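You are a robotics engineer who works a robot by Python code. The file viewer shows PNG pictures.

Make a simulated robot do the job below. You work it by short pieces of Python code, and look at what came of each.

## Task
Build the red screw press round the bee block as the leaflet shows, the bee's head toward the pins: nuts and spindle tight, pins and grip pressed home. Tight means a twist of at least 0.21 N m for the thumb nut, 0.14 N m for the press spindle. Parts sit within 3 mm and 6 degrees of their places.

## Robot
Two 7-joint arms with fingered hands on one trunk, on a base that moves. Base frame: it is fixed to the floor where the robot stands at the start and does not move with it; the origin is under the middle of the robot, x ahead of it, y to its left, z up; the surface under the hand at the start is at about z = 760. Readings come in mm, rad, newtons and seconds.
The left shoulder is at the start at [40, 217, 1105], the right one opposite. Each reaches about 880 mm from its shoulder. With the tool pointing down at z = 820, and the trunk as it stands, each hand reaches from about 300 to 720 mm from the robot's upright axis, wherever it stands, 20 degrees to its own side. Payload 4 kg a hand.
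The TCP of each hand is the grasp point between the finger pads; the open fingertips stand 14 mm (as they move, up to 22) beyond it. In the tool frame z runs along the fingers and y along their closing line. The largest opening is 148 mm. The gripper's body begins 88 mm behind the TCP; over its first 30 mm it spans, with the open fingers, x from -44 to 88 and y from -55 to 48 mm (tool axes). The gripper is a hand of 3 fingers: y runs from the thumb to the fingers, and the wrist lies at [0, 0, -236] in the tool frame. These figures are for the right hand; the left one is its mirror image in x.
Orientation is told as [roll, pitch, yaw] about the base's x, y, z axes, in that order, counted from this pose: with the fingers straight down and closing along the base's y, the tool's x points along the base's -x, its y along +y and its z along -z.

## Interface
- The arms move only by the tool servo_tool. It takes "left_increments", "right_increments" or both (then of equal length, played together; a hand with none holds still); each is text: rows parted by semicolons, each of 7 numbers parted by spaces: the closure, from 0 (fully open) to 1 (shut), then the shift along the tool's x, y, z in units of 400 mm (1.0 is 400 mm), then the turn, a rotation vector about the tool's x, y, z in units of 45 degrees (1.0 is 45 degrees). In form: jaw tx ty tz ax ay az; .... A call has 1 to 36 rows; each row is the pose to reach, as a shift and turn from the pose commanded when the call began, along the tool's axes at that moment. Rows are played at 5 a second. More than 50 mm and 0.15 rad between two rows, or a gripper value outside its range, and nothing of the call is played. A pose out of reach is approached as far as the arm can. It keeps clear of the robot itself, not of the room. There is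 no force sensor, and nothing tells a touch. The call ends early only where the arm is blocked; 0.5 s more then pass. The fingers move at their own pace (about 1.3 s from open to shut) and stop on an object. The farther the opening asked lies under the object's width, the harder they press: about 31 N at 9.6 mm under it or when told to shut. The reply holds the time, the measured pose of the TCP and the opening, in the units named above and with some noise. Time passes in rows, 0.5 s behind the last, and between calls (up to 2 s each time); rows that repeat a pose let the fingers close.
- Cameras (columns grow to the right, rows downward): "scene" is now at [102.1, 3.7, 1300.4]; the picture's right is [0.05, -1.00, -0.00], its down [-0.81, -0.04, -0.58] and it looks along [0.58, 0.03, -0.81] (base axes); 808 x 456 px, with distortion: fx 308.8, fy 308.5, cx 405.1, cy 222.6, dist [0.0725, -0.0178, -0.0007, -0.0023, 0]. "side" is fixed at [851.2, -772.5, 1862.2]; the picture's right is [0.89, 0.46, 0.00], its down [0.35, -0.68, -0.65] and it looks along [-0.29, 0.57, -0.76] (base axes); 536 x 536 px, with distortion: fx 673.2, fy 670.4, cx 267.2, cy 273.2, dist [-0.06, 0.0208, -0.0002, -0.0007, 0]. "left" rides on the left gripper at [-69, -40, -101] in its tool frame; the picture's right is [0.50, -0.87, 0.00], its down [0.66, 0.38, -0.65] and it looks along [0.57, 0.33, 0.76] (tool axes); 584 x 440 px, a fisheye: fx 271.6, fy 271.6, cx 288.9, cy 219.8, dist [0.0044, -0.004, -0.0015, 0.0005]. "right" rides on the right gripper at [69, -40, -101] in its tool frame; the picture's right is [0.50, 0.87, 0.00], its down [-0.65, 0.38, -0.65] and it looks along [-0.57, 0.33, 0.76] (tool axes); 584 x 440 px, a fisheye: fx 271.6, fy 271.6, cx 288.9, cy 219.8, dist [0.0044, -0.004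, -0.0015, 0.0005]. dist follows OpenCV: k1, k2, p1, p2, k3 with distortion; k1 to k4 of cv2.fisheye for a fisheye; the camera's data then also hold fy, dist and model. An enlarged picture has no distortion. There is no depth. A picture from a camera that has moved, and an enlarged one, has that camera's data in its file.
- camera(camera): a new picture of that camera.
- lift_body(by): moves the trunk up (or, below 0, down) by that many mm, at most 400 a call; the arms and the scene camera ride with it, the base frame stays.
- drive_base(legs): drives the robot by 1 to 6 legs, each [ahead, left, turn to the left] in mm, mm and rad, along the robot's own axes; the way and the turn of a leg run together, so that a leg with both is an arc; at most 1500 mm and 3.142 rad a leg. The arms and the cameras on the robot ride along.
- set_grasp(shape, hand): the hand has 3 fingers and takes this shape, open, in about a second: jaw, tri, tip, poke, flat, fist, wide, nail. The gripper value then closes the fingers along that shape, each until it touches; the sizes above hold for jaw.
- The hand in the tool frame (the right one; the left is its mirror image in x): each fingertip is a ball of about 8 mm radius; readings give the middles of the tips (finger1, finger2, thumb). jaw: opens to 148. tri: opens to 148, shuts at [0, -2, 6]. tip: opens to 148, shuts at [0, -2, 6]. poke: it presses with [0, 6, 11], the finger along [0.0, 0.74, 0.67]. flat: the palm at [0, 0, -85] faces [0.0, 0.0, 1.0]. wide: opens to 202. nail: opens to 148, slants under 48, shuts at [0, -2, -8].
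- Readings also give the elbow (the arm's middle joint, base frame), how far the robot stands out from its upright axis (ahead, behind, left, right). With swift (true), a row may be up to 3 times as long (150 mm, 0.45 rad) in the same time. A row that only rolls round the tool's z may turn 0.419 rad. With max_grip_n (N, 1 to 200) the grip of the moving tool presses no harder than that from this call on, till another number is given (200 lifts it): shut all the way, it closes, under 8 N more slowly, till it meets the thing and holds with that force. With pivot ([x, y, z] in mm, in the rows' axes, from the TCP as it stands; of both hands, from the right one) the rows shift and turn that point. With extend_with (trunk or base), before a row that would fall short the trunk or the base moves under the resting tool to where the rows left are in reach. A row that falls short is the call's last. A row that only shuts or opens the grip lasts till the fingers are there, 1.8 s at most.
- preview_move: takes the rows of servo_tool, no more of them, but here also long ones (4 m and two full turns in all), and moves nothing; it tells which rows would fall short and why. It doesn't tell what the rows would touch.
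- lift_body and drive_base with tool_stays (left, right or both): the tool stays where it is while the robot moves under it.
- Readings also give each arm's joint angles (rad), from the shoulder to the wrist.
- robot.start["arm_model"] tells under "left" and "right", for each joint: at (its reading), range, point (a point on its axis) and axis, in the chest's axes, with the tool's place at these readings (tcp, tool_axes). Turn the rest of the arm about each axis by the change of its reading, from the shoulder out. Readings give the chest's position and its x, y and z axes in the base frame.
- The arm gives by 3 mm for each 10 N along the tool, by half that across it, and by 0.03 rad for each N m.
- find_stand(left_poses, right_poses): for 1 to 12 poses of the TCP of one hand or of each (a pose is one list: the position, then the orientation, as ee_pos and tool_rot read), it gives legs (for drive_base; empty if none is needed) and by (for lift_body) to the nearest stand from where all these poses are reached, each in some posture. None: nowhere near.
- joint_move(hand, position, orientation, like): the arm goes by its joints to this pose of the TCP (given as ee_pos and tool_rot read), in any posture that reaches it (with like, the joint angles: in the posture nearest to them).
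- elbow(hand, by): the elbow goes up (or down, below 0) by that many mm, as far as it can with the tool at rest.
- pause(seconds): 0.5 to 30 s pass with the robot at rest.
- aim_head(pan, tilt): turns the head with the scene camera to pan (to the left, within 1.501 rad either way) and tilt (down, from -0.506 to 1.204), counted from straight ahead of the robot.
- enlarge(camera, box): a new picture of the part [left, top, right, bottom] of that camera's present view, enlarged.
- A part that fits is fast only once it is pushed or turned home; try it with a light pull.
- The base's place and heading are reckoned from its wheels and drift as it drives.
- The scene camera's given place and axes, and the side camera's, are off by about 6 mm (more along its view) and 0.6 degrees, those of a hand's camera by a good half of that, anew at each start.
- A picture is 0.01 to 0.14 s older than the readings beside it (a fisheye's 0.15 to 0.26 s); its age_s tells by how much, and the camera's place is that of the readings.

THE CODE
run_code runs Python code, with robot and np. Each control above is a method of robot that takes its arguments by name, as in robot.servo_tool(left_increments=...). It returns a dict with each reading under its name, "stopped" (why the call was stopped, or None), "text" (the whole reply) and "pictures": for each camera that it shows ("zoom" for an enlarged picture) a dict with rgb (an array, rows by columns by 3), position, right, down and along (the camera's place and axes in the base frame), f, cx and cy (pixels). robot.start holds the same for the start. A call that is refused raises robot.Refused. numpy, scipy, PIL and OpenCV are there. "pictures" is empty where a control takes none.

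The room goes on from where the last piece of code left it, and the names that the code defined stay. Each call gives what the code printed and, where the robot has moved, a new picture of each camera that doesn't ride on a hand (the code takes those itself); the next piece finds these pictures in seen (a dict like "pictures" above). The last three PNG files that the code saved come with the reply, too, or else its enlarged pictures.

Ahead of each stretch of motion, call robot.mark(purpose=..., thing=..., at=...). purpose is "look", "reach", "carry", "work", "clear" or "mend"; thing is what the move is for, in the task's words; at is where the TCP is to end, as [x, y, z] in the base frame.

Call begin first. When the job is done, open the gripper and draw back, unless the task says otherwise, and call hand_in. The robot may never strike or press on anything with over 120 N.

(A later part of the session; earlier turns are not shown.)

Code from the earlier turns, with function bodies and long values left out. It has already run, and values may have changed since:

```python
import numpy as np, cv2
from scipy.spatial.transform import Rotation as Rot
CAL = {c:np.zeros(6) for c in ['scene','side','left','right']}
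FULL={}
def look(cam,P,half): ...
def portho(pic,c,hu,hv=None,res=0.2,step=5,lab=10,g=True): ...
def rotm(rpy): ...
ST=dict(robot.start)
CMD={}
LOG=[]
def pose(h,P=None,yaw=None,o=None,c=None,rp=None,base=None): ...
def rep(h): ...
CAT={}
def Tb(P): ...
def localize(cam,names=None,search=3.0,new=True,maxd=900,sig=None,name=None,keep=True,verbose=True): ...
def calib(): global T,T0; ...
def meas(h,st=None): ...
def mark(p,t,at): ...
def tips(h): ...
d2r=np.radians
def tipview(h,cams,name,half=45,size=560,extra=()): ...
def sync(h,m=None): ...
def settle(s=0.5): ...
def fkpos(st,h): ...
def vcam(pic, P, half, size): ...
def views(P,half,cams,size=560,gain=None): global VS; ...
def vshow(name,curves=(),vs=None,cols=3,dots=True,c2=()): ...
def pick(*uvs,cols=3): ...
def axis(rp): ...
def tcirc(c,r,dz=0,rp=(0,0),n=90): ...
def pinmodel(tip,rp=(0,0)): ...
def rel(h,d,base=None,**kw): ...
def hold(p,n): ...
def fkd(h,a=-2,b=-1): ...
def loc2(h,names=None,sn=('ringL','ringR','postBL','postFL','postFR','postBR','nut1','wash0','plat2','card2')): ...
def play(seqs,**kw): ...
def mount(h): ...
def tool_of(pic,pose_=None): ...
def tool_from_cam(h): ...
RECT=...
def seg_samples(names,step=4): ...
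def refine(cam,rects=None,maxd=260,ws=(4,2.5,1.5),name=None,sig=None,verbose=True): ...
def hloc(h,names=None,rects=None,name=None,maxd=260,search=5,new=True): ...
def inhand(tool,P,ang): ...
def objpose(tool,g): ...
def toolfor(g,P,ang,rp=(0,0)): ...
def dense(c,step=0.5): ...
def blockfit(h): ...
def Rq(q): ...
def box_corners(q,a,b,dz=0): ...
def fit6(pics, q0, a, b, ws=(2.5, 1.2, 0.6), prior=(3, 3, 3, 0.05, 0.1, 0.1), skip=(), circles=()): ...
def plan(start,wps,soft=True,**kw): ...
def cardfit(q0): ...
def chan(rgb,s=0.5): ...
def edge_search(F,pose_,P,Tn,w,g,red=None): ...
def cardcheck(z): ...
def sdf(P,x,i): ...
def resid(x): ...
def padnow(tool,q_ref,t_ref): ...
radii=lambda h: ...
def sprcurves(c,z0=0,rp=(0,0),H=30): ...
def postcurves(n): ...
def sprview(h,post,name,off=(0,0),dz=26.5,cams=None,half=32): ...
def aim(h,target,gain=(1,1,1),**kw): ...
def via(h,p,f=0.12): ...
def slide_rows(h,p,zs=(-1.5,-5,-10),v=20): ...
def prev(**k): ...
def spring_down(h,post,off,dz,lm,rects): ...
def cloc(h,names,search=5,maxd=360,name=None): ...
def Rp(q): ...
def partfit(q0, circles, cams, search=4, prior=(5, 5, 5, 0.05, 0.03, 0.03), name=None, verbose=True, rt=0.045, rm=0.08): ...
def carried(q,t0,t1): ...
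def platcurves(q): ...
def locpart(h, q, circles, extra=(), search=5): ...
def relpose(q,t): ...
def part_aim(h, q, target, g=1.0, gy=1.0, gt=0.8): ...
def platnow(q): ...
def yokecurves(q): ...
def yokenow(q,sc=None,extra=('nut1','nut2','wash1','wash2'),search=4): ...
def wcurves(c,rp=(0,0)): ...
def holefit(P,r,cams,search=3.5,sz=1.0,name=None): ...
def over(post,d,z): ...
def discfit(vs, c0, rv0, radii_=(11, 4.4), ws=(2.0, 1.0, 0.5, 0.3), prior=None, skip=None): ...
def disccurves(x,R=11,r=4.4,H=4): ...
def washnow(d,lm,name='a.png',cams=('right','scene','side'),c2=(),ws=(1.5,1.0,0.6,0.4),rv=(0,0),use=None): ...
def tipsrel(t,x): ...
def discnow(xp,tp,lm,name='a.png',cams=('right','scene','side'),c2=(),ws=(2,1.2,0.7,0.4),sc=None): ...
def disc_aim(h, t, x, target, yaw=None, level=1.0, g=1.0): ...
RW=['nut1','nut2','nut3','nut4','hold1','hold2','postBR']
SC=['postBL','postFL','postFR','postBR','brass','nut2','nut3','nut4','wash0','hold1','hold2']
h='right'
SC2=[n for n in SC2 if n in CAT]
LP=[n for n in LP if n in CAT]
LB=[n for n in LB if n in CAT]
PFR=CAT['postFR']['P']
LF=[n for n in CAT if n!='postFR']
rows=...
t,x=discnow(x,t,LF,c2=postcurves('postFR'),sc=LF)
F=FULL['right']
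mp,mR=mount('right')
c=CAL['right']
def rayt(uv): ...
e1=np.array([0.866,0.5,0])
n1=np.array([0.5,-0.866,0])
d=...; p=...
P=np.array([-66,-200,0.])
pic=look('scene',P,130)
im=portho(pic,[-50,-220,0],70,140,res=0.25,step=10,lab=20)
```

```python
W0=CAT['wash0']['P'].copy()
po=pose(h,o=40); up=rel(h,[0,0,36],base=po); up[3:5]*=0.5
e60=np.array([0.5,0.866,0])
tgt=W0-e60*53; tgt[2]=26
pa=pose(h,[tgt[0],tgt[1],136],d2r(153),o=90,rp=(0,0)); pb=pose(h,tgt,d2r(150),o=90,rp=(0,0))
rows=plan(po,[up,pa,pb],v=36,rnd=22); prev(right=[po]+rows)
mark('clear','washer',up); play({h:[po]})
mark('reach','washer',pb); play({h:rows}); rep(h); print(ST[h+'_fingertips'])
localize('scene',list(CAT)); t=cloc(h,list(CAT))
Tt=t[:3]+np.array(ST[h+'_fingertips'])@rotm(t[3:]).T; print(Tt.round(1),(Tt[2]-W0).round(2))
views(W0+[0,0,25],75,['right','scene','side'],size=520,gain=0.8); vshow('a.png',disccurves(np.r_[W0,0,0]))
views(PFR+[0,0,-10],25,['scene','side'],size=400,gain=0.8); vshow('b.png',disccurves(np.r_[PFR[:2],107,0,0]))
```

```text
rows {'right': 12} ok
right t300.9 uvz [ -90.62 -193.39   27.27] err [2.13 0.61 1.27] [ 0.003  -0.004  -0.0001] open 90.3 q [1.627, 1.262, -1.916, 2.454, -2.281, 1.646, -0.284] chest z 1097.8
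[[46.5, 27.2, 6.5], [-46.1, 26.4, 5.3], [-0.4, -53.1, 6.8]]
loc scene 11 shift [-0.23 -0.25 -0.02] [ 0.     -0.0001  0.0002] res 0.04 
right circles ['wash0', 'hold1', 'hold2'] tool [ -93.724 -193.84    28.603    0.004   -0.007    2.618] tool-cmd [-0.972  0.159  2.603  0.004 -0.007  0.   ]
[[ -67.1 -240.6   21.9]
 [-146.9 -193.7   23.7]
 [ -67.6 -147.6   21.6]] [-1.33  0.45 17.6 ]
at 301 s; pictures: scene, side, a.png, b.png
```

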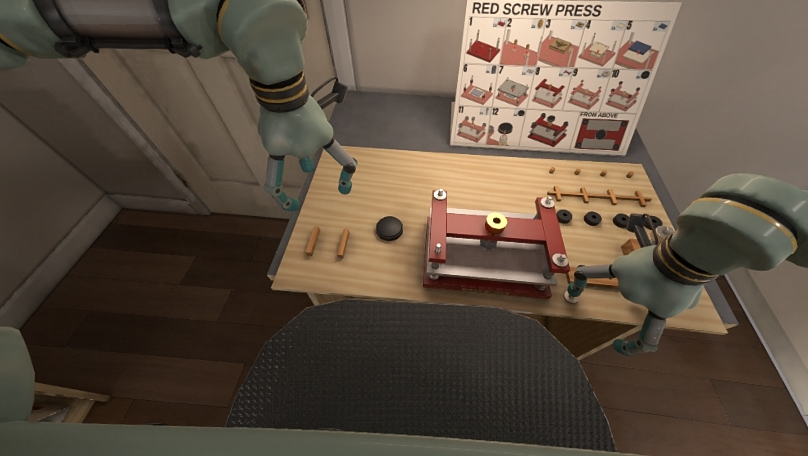

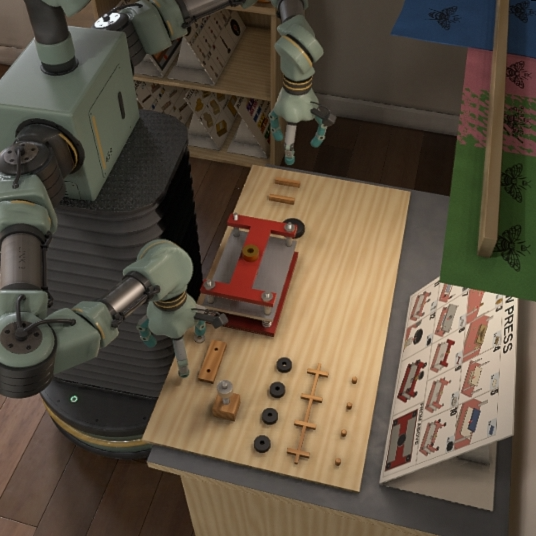

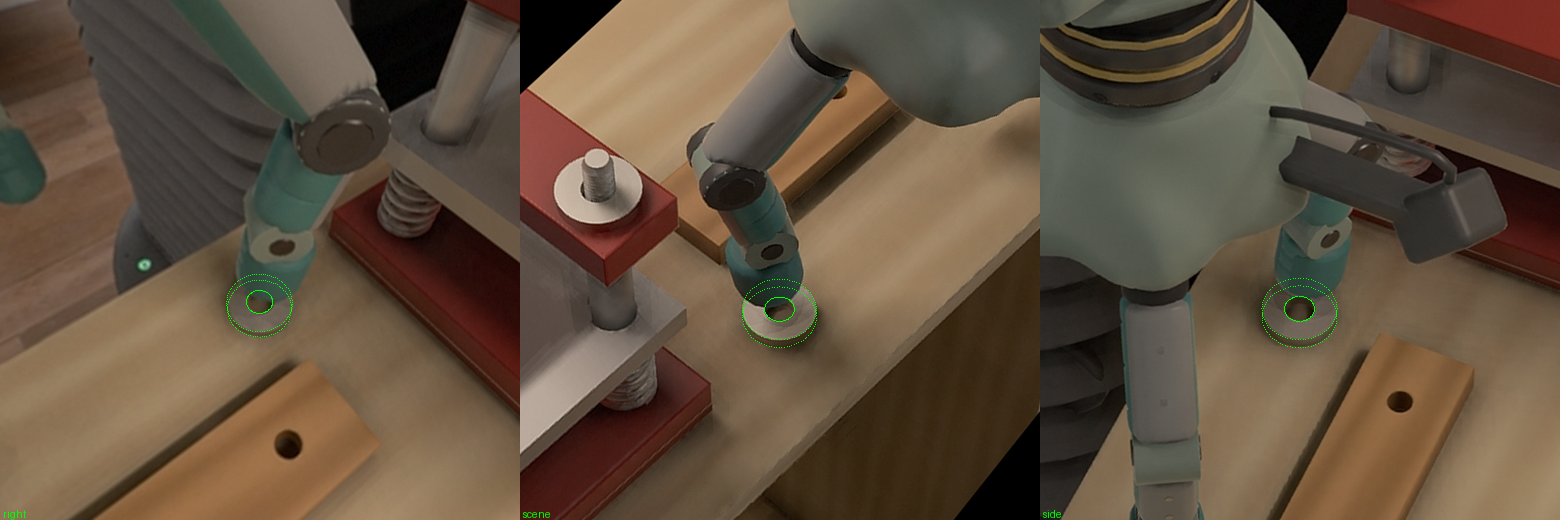

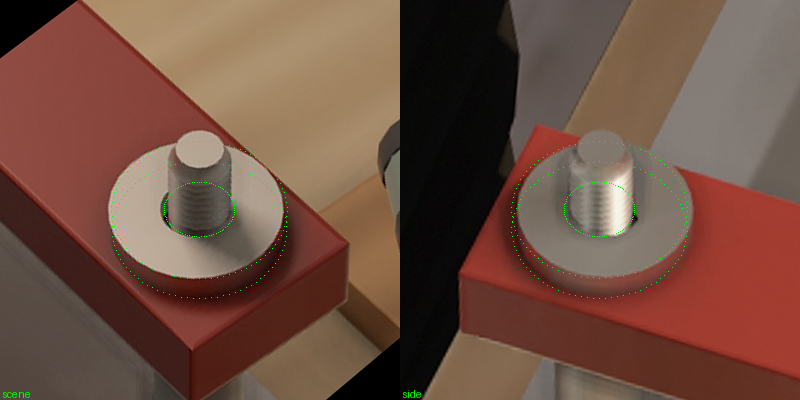

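```python
W0n=np.array([-70.5,-186,4.])
p1=rel(h,[1.3,-0.45,-12.0]); p2=rel(h,np.r_[W0n[:2]-W0[:2],0]+[0,-1.5,0],base=p1); p3=rel(h,[0,0,12],base=p2)
p4=pose(h,[W0n[0]+0.5,W0n[1],23],o=36); p5=pose(h,[W0n[0]+0.5,W0n[1],12],o=33)
rows=plan(CMD[h],[p1],v=8,acc=0.6)+plan(p1,[p2],v=12,acc=0.4)
rows2=plan(p2,[p3,p4,p5],v=22,acc=0.34,rnd=5)
prev(right=rows+rows2)
mark('work','washer',p2); play({h:rows+rows2}); rep(h); print(radii(h))
CAT.pop('wash0'); 
for L in (SC,SC2,LP,LB,RW,LF): L[:]=[n for n in L if n in CAT]
localize('scene',list(CAT)); t=cloc(h,list(CAT))
X=holefit(W0n,4.4,['right','scene','side'],search=6,sz=0.3)
vs=views(X,45,['right','scene','side'],size=520,gain=0.8); x=discfit(vs,X,(0,0),ws=(1.5,1,0.5),prior=[2,2,0.3,0.05,0.05]); vshow('a.png',disccurves(x)); tipsrel(t,x)
```

```text
rows {'right': 20} ok
right t305.2 uvz [ -67.03 -186.49   11.57] err [ 2.97 -0.49 -0.43] [ 0.003  -0.004   0.0019] open 34.3 q [1.595, 1.192, -1.929, 2.37, -2.279, 1.593, -0.271] chest z 1098.3
[24.1, 24.5, 24.7]
loc scene 9 shift [-0.15 -0.23 -0.14] [-0.0001 -0.0001  0.0002] res 0.04 
right circles ['hold1', 'hold2'] tool [ -71.149 -185.595   12.3      0.004   -0.005    2.618] tool-cmd [-1.149  0.405  0.3    0.004 -0.005 -0.   ]
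hole [ -70.5 -186.     4. ] {}
disc [ -70.72 -186.36    4.08] tilt deg [-1.9  0.6] n 31 39
in hand [ 0.43 -0.76 -8.22] tips in the disc frame r [23.6 25.1 24.6] [ -61. -179.   63.] above top [16.3 17.9 18.1]
at 305 s; pictures: scene, side, a.png
```

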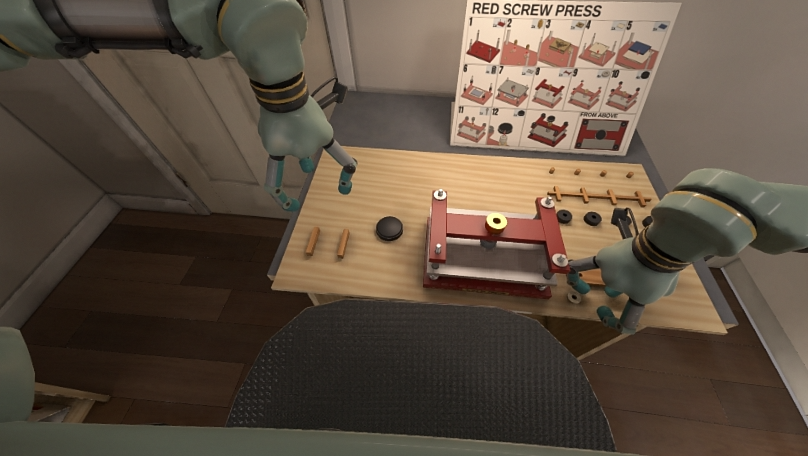

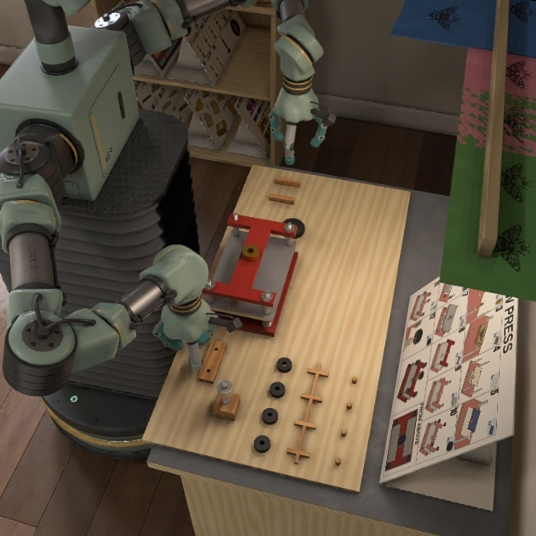

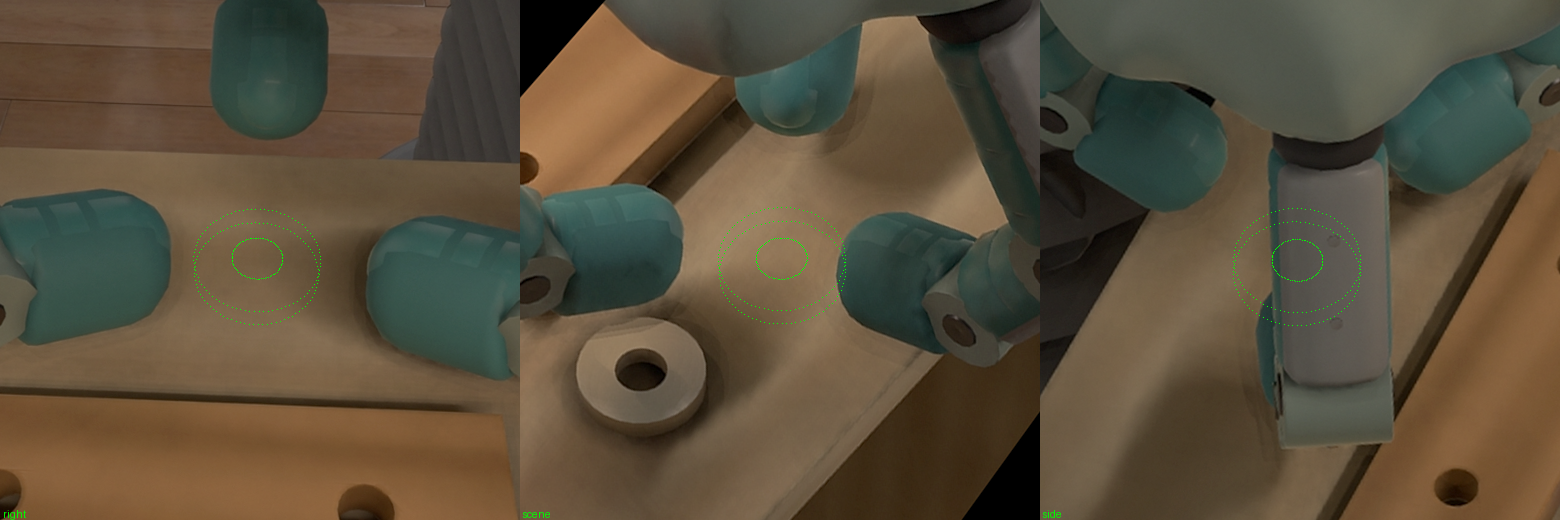

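```python
localize('scene',list(CAT)); t=cloc(h,list(CAT))
X=holefit([-68,-154,4],4.4,['right','scene','side'],search=6,sz=0.3)
vs=views(X,60,['right','scene','side'],size=520,gain=0.8); x=discfit(vs,X,(0,0),ws=(1.5,1,0.5),prior=[2,2,0.3,0.05,0.05]); vshow('a.png',disccurves(x)); tipsrel(t,x)
for i,l in enumerate(LOG):
    if 'cmd' in l and l['clock']>190:
        c=l['cmd']['right']; tt=l.get('tool_right')
        print(i,round(l['clock'],1),c[:3].round(1),np.degrees(c[3:6]).round(1),'o',round((1-c[6])*148),l['right_grip_width'],None if tt is None else tt[:3].round(1))
```

```text
loc scene 8 shift [-0.16 -0.25 -0.14] [-0.     -0.0001  0.0002] res 0.04 
right circles ['hold1', 'hold2'] tool [ -71.146 -185.595   12.307    0.004   -0.005    2.618] tool-cmd [-1.146  0.405  0.307  0.004 -0.005 -0.   ]
hole [ -66.32 -153.22    4.  ] {'scene': 0.0}
disc [ -66.22 -153.21    3.94] tilt deg [0.1 0.2] n 151 167
in hand [ 4.92 32.39 -8.37] tips in the disc frame r [53.7 44.  12.6] [ -82. -132.  -57.] above top [17.2 18.3 17.4]
88 191.1 [  0.8   0.3 139.1] [ -1.8  -1.  152.1] o 0 24.1 [ -0.5  -1.1 139.5]
89 192.8 [  0.8   0.6 115.7] [ -1.8  -1.  152.1] o 0 24.0 [ -1.2  -0.4 117. ]
90 196.9 [ 175. -170.   75.] [  0.   0. 105.] o 80 79.2 None
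92 201.2 [ 175. -170.   38.] [  0.   0. 105.] o 34 35.5 [ 174.6 -170.4   37.4]
93 202.7 [ 175.3 -169.7    9.9] [  0.   0. 105.] o 34 35.5 [ 175.  -170.1    9.8]
94 204.7 [ 175.3 -169.7    7.6] [  0.   0. 105.] o 0 16.1 [ 174.8 -170.3    7.3]
95 205.9 [ 175.3 -169.7   27.6] [  0.   0. 105.] o 0 15.6 [ 174.7 -169.5   24.7]
96 209.9 [ 54.9  92.6 125. ] [  0.   0. 105.] o 0 0.2 [ 54.7  92.9 124.2]
97 213.6 [ 168.3 -219.3   19. ] [  0.   0. 105.] o 33 31.8 [ 167.6 -219.8   16.4]
98 215.2 [ 168.9 -218.9    2.6] [  0.   0. 105.] o 36 35.1 [ 168.5 -218.8    2.4]
99 215.6 [ 168.9 -218.9    1. ] [  0.   0. 105.] o 36 35.1 [ 168.6 -218.3    2.3]
100 217.4 [ 168.9 -219.3    3.3] [  0.   0. 105.] o 0 14.5 [ 168.  -218.8    3.7]
101 219.0 [ 168.9 -219.3   15.3] [  0.   0. 105.] o 0 0.3 [ 168.5 -218.7   15.5]
102 221.3 [ 183.2 -233.    19.3] [  0.   0. 150.] o 34 32.4 [ 182.4 -232.8   18.7]
103 222.9 [ 183.4 -232.7   10.8] [  0.   0. 150.] o 34 32.4 [ 183.2 -233.     9.4]
104 223.4 [ 183.3 -232.4   11.9] [  0.   0. 150.] o 34 32.4 [ 182.5 -232.5    9.5]
105 224.0 [ 183.4 -232.4   12.7] [  0.   0. 150.] o 34 32.4 [ 182.8 -232.5   11. ]
106 226.2 [ 183.4 -232.4   12. ] [  0.   0. 150.] o 0 0.2 [ 183.1 -231.7   11.1]
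107 228.7 [ 182.6 -233.2    5.8] [  0.   0. 165.] o 35 33.2 [ 182.2 -234.     5.7]
108 229.5 [ 182.7 -231.3    4.6] [  0.   0. 165.] o 35 33.2 [ 182.4 -231.8    4.3]
109 231.0 [ 182.7 -231.3    4.6] [  0.   0. 165.] o 0 18.6 [ 181.  -232.1    3.5]
110 232.7 [ 182.7 -231.3   26.6] [  0.   0. 165.] o 0 17.7 [ 182.  -231.5   26. ]
111 236.4 [160. -60.  24.] [  0.   0. 150.] o 0 15.3 [159.5 -60.1  22.6]
114 241.9 [ 57.4 -93.  125.6] [-10.2  12.9 173.8] o 0 16.8 [ 58.3 -95.1 126.5]
115 243.1 [ 56.2 -91.7 118.8] [-10.2  12.9 173.8] o 0 16.7 [ 56.3 -93.2 119.2]
116 244.7 [ 56.7 -91.9 110.3] [-10.2  12.9 173.8] o 0 16.3 [ 57.1 -92.9 109.6]
117 247.7 [ 165. -140.   32.] [  0.   0. 120.] o 14 14.6 [ 163.5 -140.3   30.7]
118 250.6 [ 167.5 -125.2   10.3] [  0.   0. 120.] o 46 47.0 [ 168.5 -125.     9.7]
119 252.3 [ 161.  -104.9    1.4] [  0.   0. 120.] o 46 47.4 [ 161.9 -105.9    1.8]
120 255.6 [ 162.5 -117.9   12.4] [  0.   0. 120.] o 33 33.1 [ 162.2 -118.9   11.9]
121 257.3 [ 163.4 -117.4   -1.4] [  0.   0. 120.] o 33 32.9 [ 163.1 -118.    -0.4]
122 258.1 [ 163.4 -117.4   -3.9] [  0.   0. 120.] o 33 33.1 [ 164.1 -118.1   -0.9]
123 259.7 [ 163.4 -117.4   -3.9] [  0.   0. 120.] o 0 17.3 [ 164.3 -118.1   -2.3]
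124 261.1 [ 163.4 -117.4   19.1] [  0.   0. 120.] o 0 16.6 [ 163.6 -118.5   16.2]
125 264.5 [160.  70.  22.] [  0.   0. 150.] o 0 16.6 [159.7  71.3  21.3]
126 268.1 [ 55.2  91.6 124.5] [  0.   0. 150.] o 0 16.6 [ 56.1  92.2 124.4]
127 269.7 [ 54.8  90.9 120.1] [  0.   0. 150.] o 0 16.6 [ 55.1  90.4 119.3]
128 271.5 [ 54.9  91.5 105. ] [  0.   0. 150.] o 0 16.9 [ 54.6  91.8 105.6]
129 272.9 [ 54.9  91.5 105. ] [  0.   0. 150.] o 40 38.8 None
130 276.2 [ 77.9 -96.7 129.4] [  0.   0. 150.] o 40 38.8 [ 78.1 -96.7 128.8]
131 277.8 [ 75.6 -98.3 119.1] [  0.   0. 150.] o 40 38.8 [ 76.1 -98.4 119.4]
132 280.1 [ 157.3 -264.2   18. ] [  0.   0. 165.] o 34 33.4 [ 157.4 -265.6   17.8]
133 283.3 [ 180.7 -286.3   16.7] [  0.   0. 165.] o 34 34.0 [ 179.6 -287.3   15.4]
134 284.3 [ 181.1 -286.     7.1] [  0.   0. 165.] o 34 34.0 [ 181.1 -286.9    6.8]
135 285.9 [ 180.1 -286.     5.6] [  0.   0. 165.] o 0 16.7 [ 179.6 -287.5    5.2]
136 287.6 [ 180.1 -286.    35.6] [  0.   0. 165.] o 0 14.7 [ 180.4 -286.8   34. ]
137 291.0 [  91.2 -167.6  138.4] [ -4.6   5.1 171.8] o 0 15.1 [  92.6 -168.3  137.1]
138 294.2 [-58.1 -94.1 125. ] [ -4.5   5.8 170. ] o 0 15.1 [-57.9 -95.5 125.2]
139 295.3 [-56.2 -93.9 119.7] [ -5.7   6.6 169.9] o 0 15.1 [-57.5 -94.6 121. ]
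140 297.1 [-55.2 -94.3 104.2] [ -5.7   6.6 169.9] o 0 15.6 [-55.7 -94.9 104. ]
141 298.5 [-55.2 -94.3 104.2] [ -5.7   6.6 169.9] o 40 39.1 None
142 300.9 [ -92.8 -194.    26. ] [  0.   0. 150.] o 90 90.3 [ -93.7 -193.8   28.6]
143 305.2 [ -70. -186.   12.] [  0.   0. 150.] o 33 34.3 [ -71.1 -185.6   12.3]
at 305 s; pictures: a.png
```

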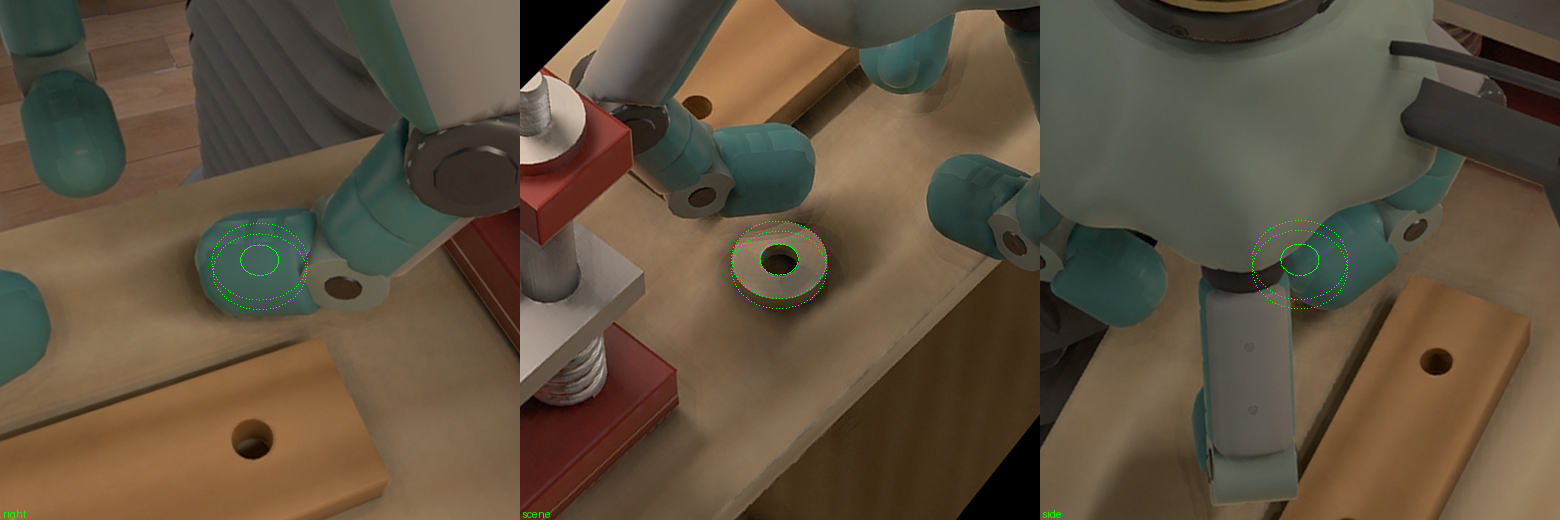

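```python
Tt=t[:3]+np.array(ST[h+'_fingertips'])@rotm(t[3:]).T; print(Tt.round(1))
d=np.array([x[0],x[1]-1.0,7.7])-Tt[2]; print(d)
pv=rel(h,d*[1,1,0.4]); p1=rel(h,d); p2=rel(h,[-4,-28,0],base=p1)
rows=plan(CMD[h],[pv,p1],v=8,acc=0.5,rnd=4)+plan(p1,[p2],v=8,acc=0.3); prev(right=rows)
mark('mend','washer',p2); play({h:rows}); rep(h)
localize('scene',list(CAT)); t=cloc(h,list(CAT)); Tt=t[:3]+np.array(ST[h+'_fingertips'])@rotm(t[3:]).T; print(Tt.round(1))
X=np.r_[Tt[2,:2],4.]
vs=views(X,45,['right','scene','side'],size=520,gain=0.8); vshow('a.png',disccurves(np.r_[X,0,0]))
```

```text
[[ -59.1 -206.5   21. ]
 [ -95.6 -186.    22.3]
 [ -59.3 -163.8   21.3]]
[ -6.8837   9.6372 -13.6066]
rows {'right': 14} ok
right t308.2 uvz [ -78.19 -204.32    1.57] err [2.7  0.05 3.18] [-0.006  -0.001   0.0009] open 34.3 q [1.564, 1.264, -1.939, 2.374, -2.307, 1.557, -0.314] chest z 1097.9
loc scene 9 shift [-0.14 -0.24  0.01] [0.     0.     0.0002] res 0.03 
right circles ['hold1', 'hold2'] tool [ -80.067 -203.319    1.646   -0.005   -0.004    2.62 ] tool-cmd [ 0.817  1.044  3.253 -0.005 -0.004  0.002]
[[ -68.1 -224.2   10.2]
 [-104.8 -202.3    9.7]
 [ -67.6 -182.1    9.8]]
at 308 s; pictures: scene, side, a.png
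```

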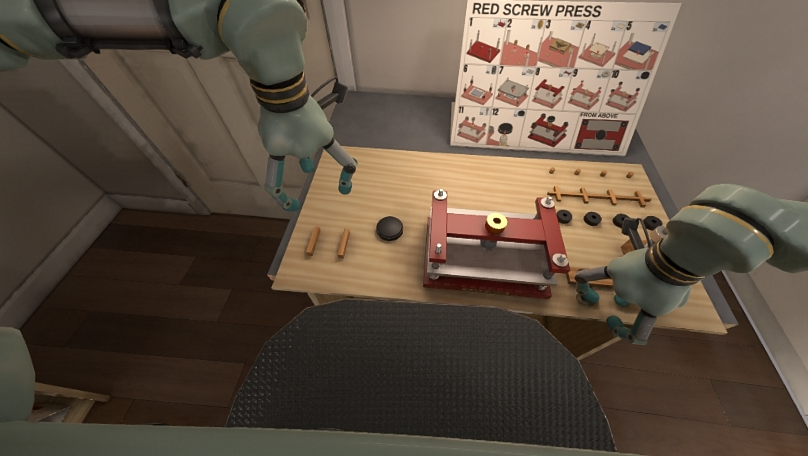

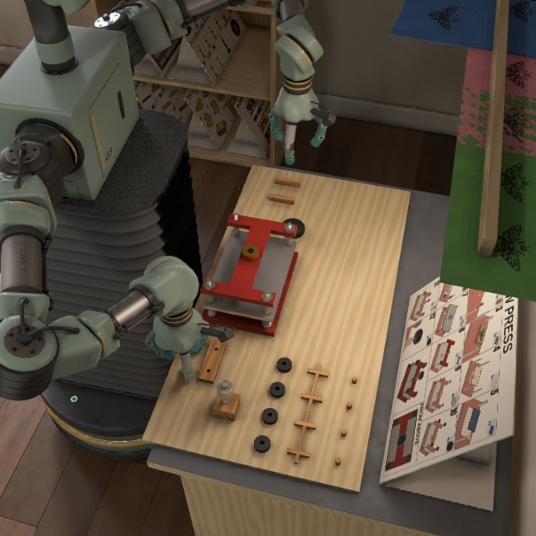

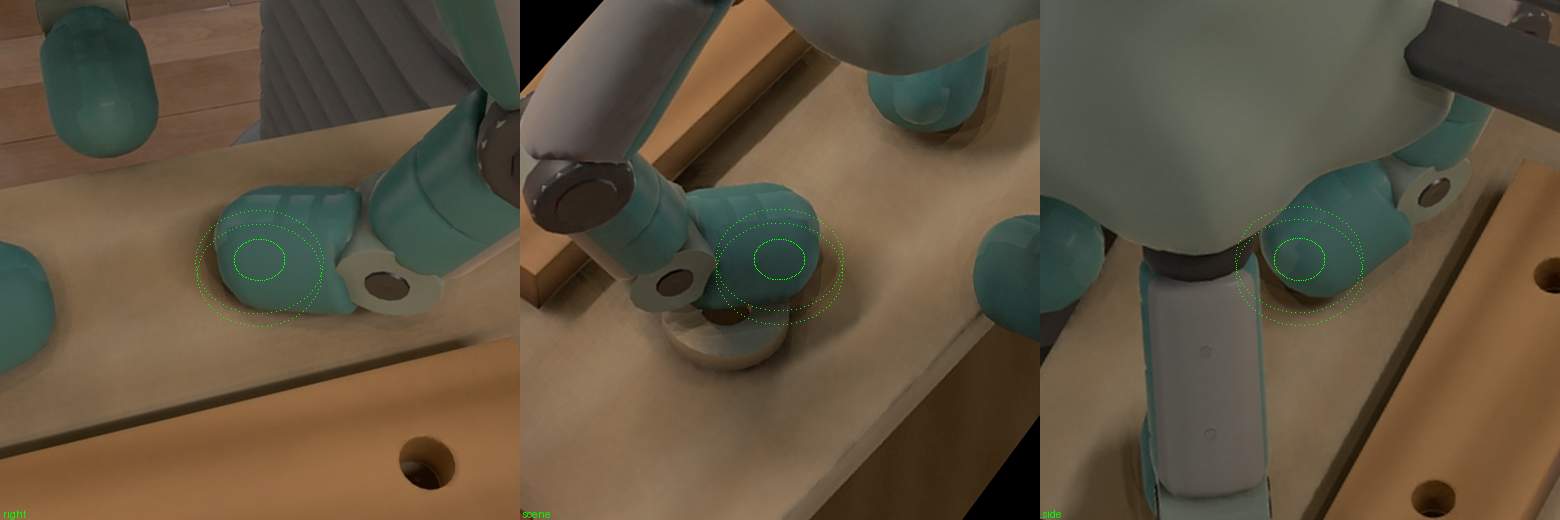

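```python
vs=views([-67,-169,4],30,['scene'],size=520,gain=0.8); x=discfit(vs,[-67,-169,4],(0,0),ws=(3,1.5,1,0.5),prior=[3,3,0.1,0.02,0.02]); vshow('b.png',disccurves(x))
d=np.r_[x[:2]+[0,1.5]-Tt[2,:2],0]; print(d)
assert 8<d[1]<20 and abs(d[0])<5
pa=rel(h,[0,0,7.5]); pb=rel(h,d+[0,0,7.5]); p1=rel(h,d+[-0.8,-1,0]); p2=rel(h,[-4,-23,0],base=p1); p3=rel(h,[0,0,11],base=p2)
p4=pose(h,[-69,-181,11.5])
rows=plan(CMD[h],[pa,pb,p1],v=10,acc=0.5,rnd=3)+plan(p1,[p2],v=8,acc=0.4)+plan(p2,[p3,p4],v=14,acc=0.4,rnd=3); prev(right=rows)
mark('mend','washer',p4); play({h:rows}); rep(h)
localize('scene',list(CAT)); t=cloc(h,list(CAT))
X=holefit([-68.5,-181,4],4.4,['right','scene','side'],search=7,sz=0.3)
vs=views(X,45,['right','scene','side'],size=520,gain=0.8); x=discfit(vs,X,(0,0),ws=(1.5,1,0.5),prior=[2,2,0.3,0.05,0.05]); vshow('a.png',disccurves(x)); tipsrel(t,x)
```

```text
disc [ -66.43 -168.78    4.  ] tilt deg [0.9 0.2] n 66 73
[ 1.1931 14.8681  0.    ]
rows {'right': 20} ok
right t312.5 uvz [ -67.91 -182.38   11.77] err [ 1.09 -1.38  0.27] [ 0.004  -0.002  -0.0001] open 34.3 q [1.611, 1.176, -1.941, 2.372, -2.274, 1.588, -0.251] chest z 1096.5
loc scene 9 shift [-0.16 -0.28 -0.08] [ 0.     -0.0001  0.0003] res 0.04 
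right circles ['hold1', 'hold2'] tool [ -69.833 -181.806   11.278    0.003   -0.004    2.617] tool-cmd [-0.833 -0.806 -0.222  0.003 -0.004 -0.001]
hole [ -72.95 -174.47    3.99] {'scene': 0.0}
disc [ -73.13 -174.17    4.29] tilt deg [-4.2  0.5] n 60 119
in hand [-3.29  7.63 -6.99] tips in the disc frame r [33.2 22.8 20. ] [ -63. -161.   38.] above top [13.7 14.4 16. ]
at 312 s; pictures: scene, side, b.png, a.png
```

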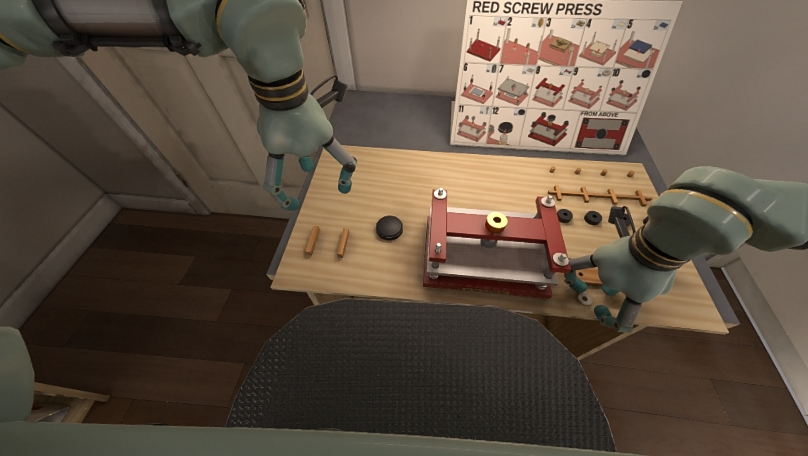

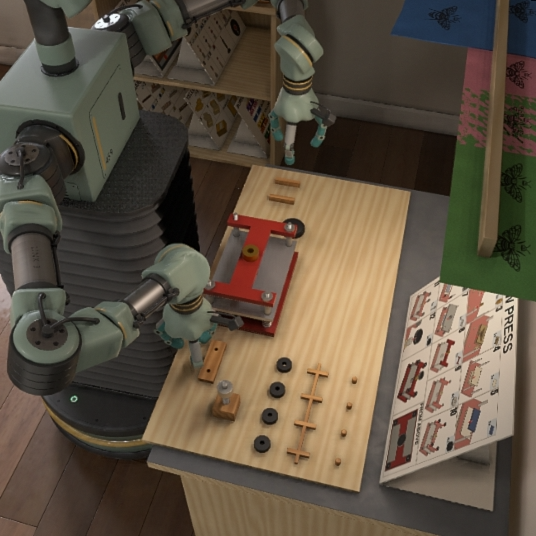

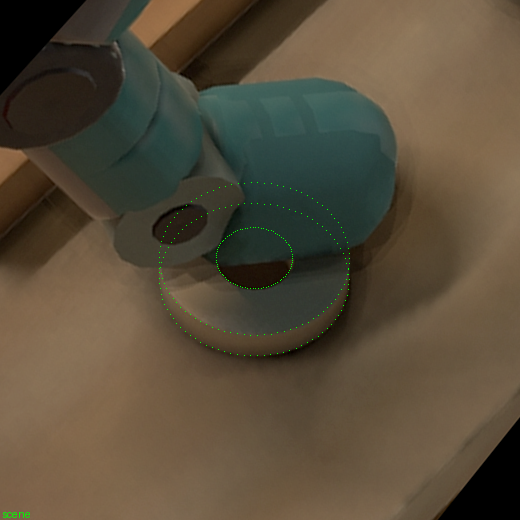

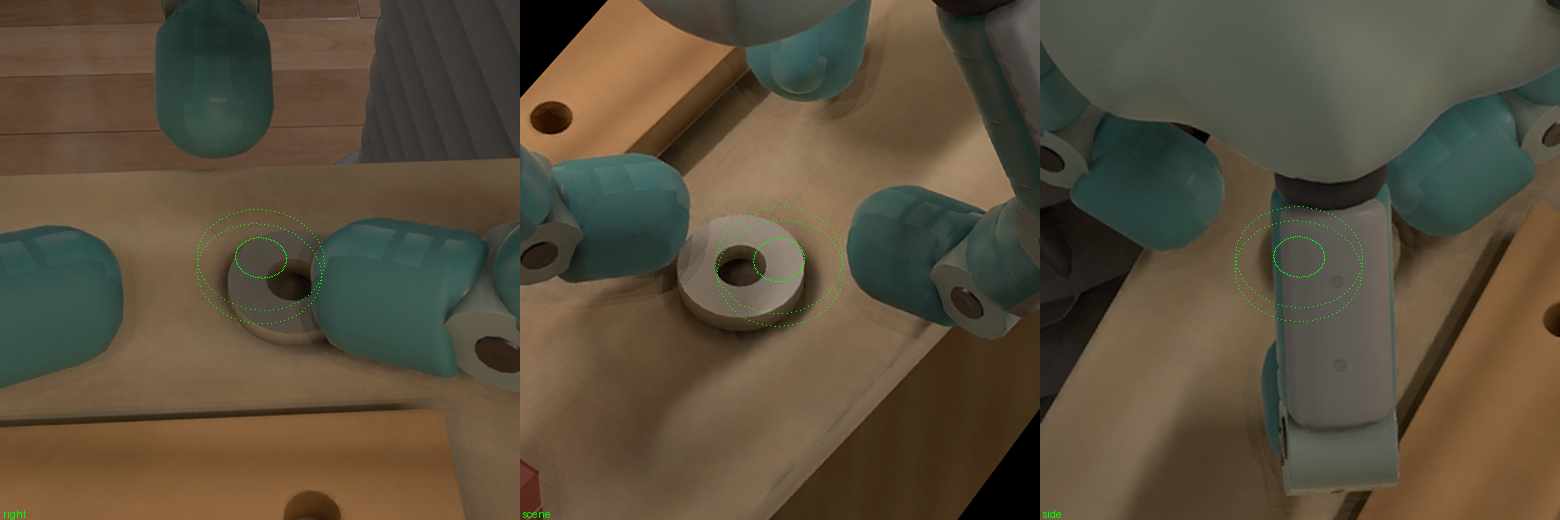

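```python
localize('scene',list(CAT)); t=hloc(h,list(CAT))
X=holefit([-67,-169,4],4.4,['right','scene'],search=3,sz=0.3)
vs=views(X,45,['right','scene'],size=520,gain=0.8); x=discfit(vs,X,(0,0),ws=(1.5,1,0.5),prior=[2,2,0.3,0.05,0.05]); tipsrel(t,x)
K=t[:3]+rotm(t[3:])@[0,-62.4,-48]; print(K)
def knuckle(t,rk=10,hw=11,r=62.4,zk=48):
    R=rotm(t[3:]); a=np.linspace(0,2*np.pi,60)
    return [t[:3]+np.stack([s*hw+0*a,-r+rk*np.cos(a),-zk+rk*np.sin(a)],1)@R.T for s in(-1,1)]
def seg(a,b,n=120): return np.linspace(a,b,n)
pl=[seg([-71,-106,z],[71,-106,z],400) for z in(46,54)]+[seg([-71.4,-105.7,z],[71,-105.7,z],400) for z in(91,103)]
views(K,40,['right','scene','side'],size=520,gain=0.7); vshow('a.png',knuckle(t),c2=pl)
views([-40,-106,50],50,['right','scene','side'],size=520,gain=0.7); vshow('b.png',knuckle(t),c2=pl)
```

```text
loc scene 9 shift [-0.16 -0.29 -0.08] [ 0.     -0.0001  0.0003] res 0.05 
edges right 72 of 130 circles 2 shift [-1.21 -0.63 -0.32] [-0.     -0.0007  0.0003] sd [0.31 0.31 0.19] {'holder3': 0.21, 'base1': 0.13, 'sholder2': -0.04, 'holder2': -0.23, 'holder1': -0.13, 'holder0': 0.19}
right tool [ -69.844 -181.801   11.284    0.003   -0.003    2.617] tool-cmd [-0.844 -0.801 -0.216  0.003 -0.003 -0.001]
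hole [ -68.51 -169.22    4.03] {'right': 0.01, 'scene': 0.01}
disc [ -68.43 -169.19    4.1 ] tilt deg [ 0.3 -0.3] n 238 243
in hand [ 1.41 12.61 -7.18] tips in the disc frame r [35.1 28.4 14.2] [ -72. -156.   38.] above top [16.  15.5 15. ]
[ -38.4139 -127.7349   59.1044]
at 312 s; pictures: a.png, b.png
```

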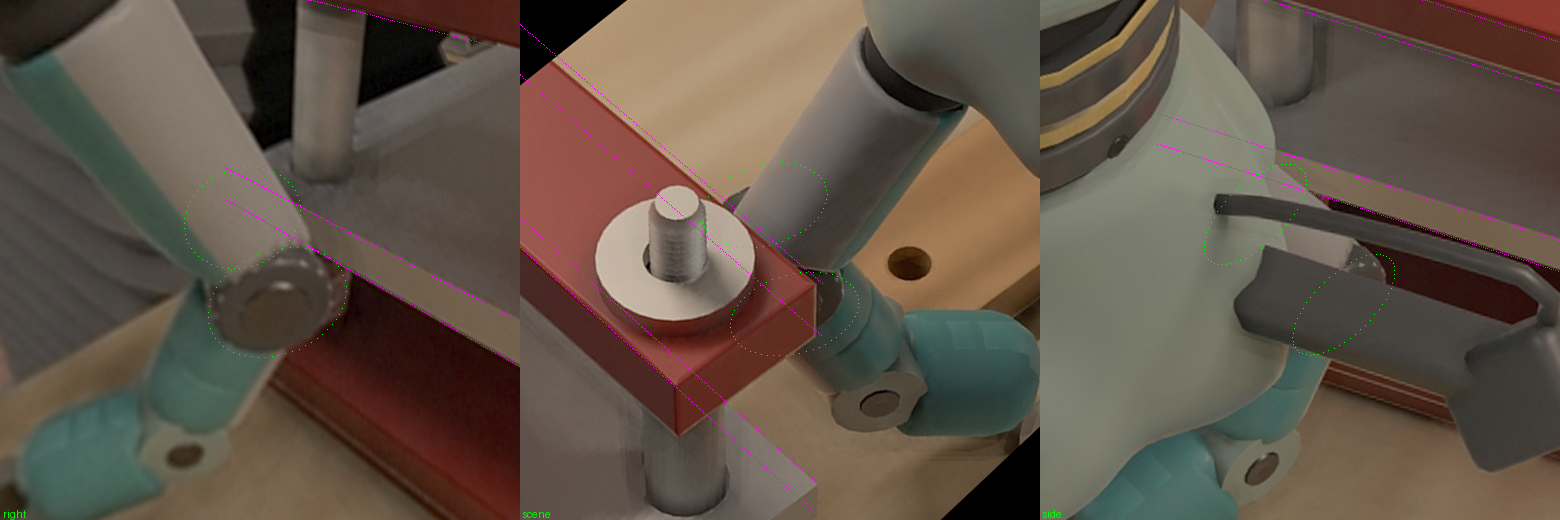

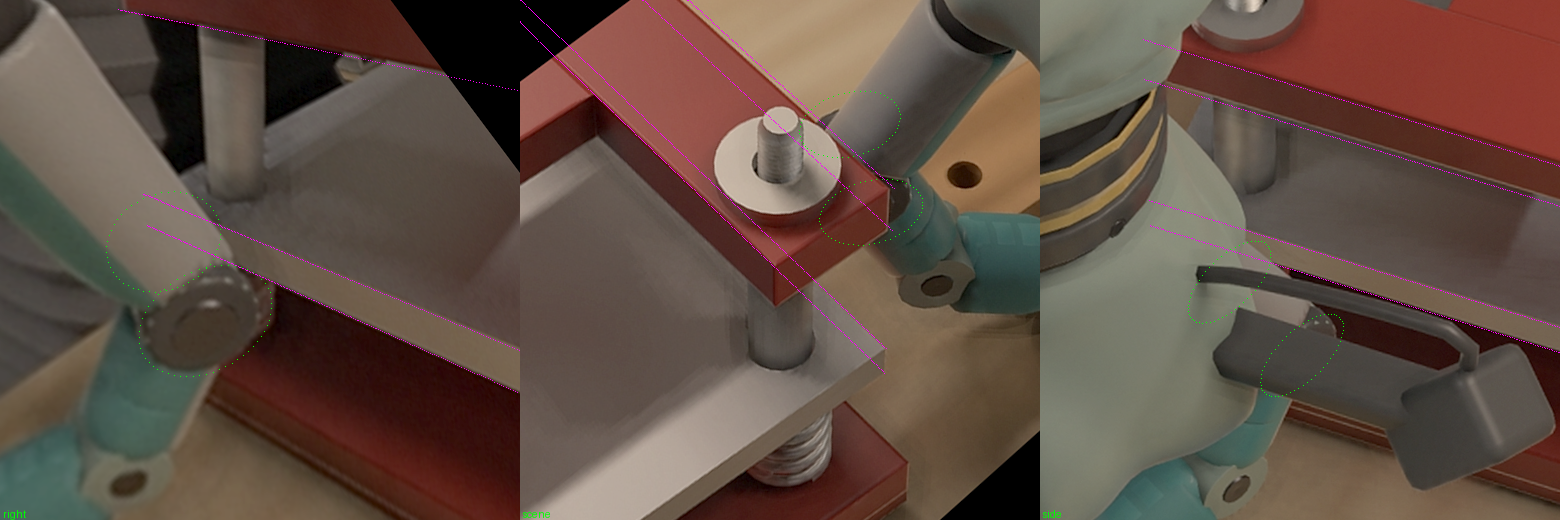

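```python
p=aim(h,[-70.3,-171.7,8.5],yaw=d2r(142)); rows=plan(CMD[h],[via(h,p,0.3),p],v=6,acc=0.5,w=0.06); prev(right=rows)
mark('reach','washer',p); play({h:rows}); rep(h)
localize('scene',list(CAT)); t=hloc(h,list(CAT))
vs=views(x[:3],45,['right','scene'],size=520,gain=0.8); x=discfit(vs,x[:3],(0,0),ws=(1.5,1,0.5),prior=[2,2,0.3,0.05,0.05]); tipsrel(t,x); vshow('b.png',disccurves(x))
print('knuckle v',max(k[:,1].max() for k in knuckle(t,9)))
views([-40,-120,40],50,['right','scene','side'],size=520,gain=0.7); vshow('a.png',knuckle(t,9),c2=pl)
```

```text
rows {'right': 6} ok
right t314.1 uvz [ -67.5  -170.97    9.27] err [ 1.95 -0.08  0.56] [ 0.     -0.002  -0.0025] open 34.3 q [1.576, 1.15, -1.909, 2.381, -2.295, 1.597, -0.077] chest z 1096.5
loc scene 9 shift [-0.16 -0.32 -0.08] [ 0.0001 -0.0001  0.0004] res 0.08 
edges right 65 of 125 circles 2 shift [-1.01 -0.62 -0.03] [0.0002 0.0006 0.0008] sd [0.31 0.32 0.22] {'holder3': 0.15, 'base1': 0.25, 'holder2': -0.26, 'holder1': -0.14, 'holder0': 0.23}
right tool [ -69.955 -171.54     8.956   -0.001   -0.002    2.478] tool-cmd [-0.5   -0.641  0.24  -0.001 -0.002  0.   ]
disc [ -68.44 -169.22    4.07] tilt deg [ 0.1 -0.1] n 268 276
in hand [ 1.51  2.32 -4.88] tips in the disc frame r [25.8 25.9 21.9] [-73. 175.  51.] above top [13.6 13.  12.8]
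knuckle v -108.60130904255072
at 314 s; pictures: scene, side, b.png, a.png
```

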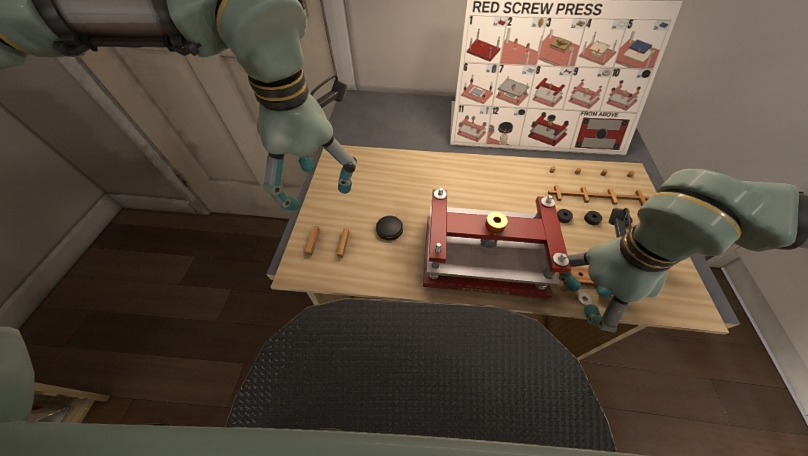

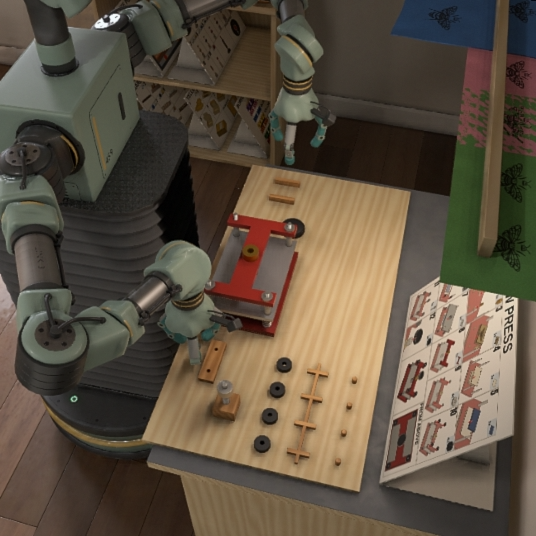

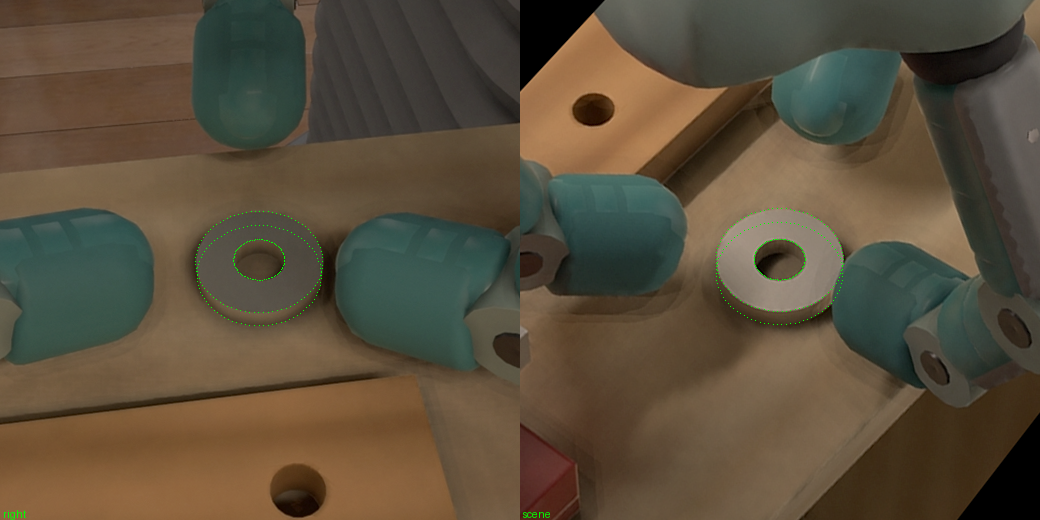

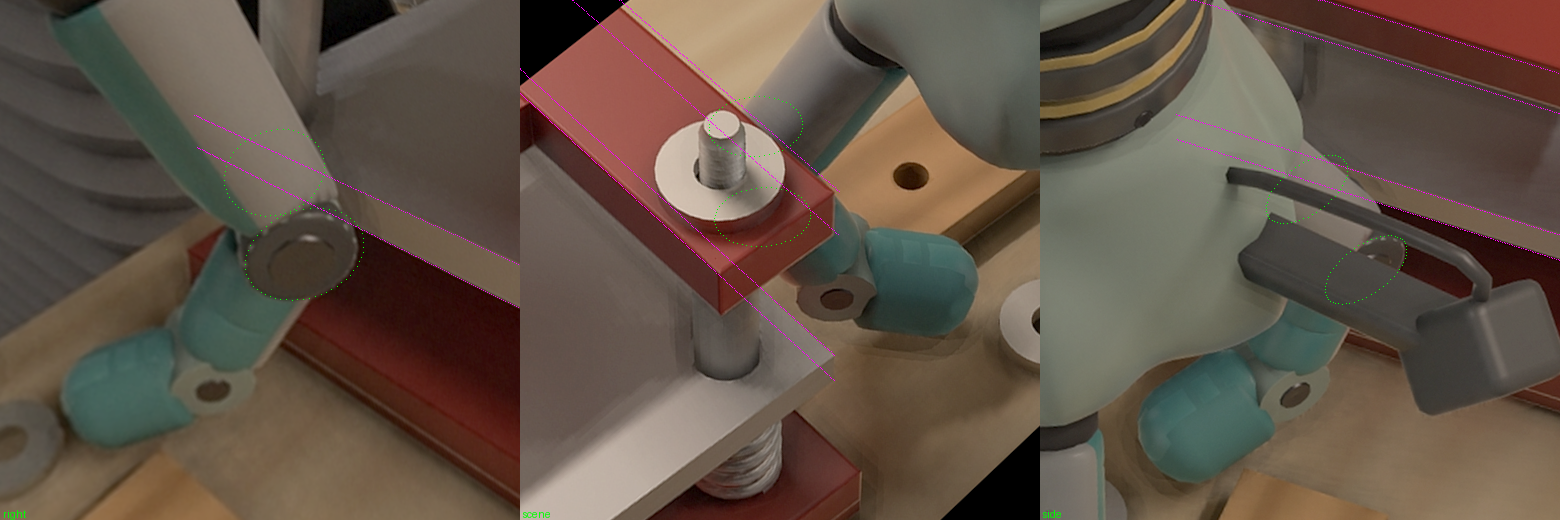

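```python
p=rel(h,[0,0.2,-13.2]); rows=plan(CMD[h],[p],v=6,acc=0.5)
mark('reach','washer',p); play({h:rows}); rep(h)
localize('scene',list(CAT)); t=hloc(h,list(CAT))
vs=views(x[:3],45,['right','scene'],size=520,gain=0.8); x=discfit(vs,x[:3],(0,0),ws=(1.5,1,0.5),prior=[2,2,0.3,0.05,0.05]); tipsrel(t,x); vshow('b.png',disccurves(x))
print('knuckle v',max(k[:,1].max() for k in knuckle(t,9)))
```

```text
right t315.7 uvz [ -65.68 -171.51   -2.43] err [ 3.78 -0.81  2.06] [-0.002   0.     -0.0005] open 34.5 q [1.545, 1.147, -1.916, 2.365, -2.316, 1.571, -0.07] chest z 1095.5
loc scene 9 shift [-0.14 -0.33  0.05] [0.0001 0.     0.0004] res 0.15 
edges right 65 of 121 circles 2 shift [ 0.19  0.25 -0.22] [-0.0023  0.0009 -0.0007] sd [0.28 0.3  0.2 ] {'holder3': 0.07, 'base1': -0.29, 'holder2': -0.2, 'holder1': -0.2, 'holder0': 0.2}
right tool [ -68.434 -171.548   -2.531    0.      -0.001    2.479] tool-cmd [ 1.022 -0.848  1.954  0.    -0.001  0.001]
disc [ -68.45 -169.22    4.1 ] tilt deg [ 0.  -0.1] n 281 286
in hand [-0.02  2.33  6.63] tips in the disc frame r [26.3 24.4 22.8] [-70. 175.  48.] above top [2.  2.3 1.3]
knuckle v -108.52843533072347
at 316 s; pictures: scene, side, b.png
```

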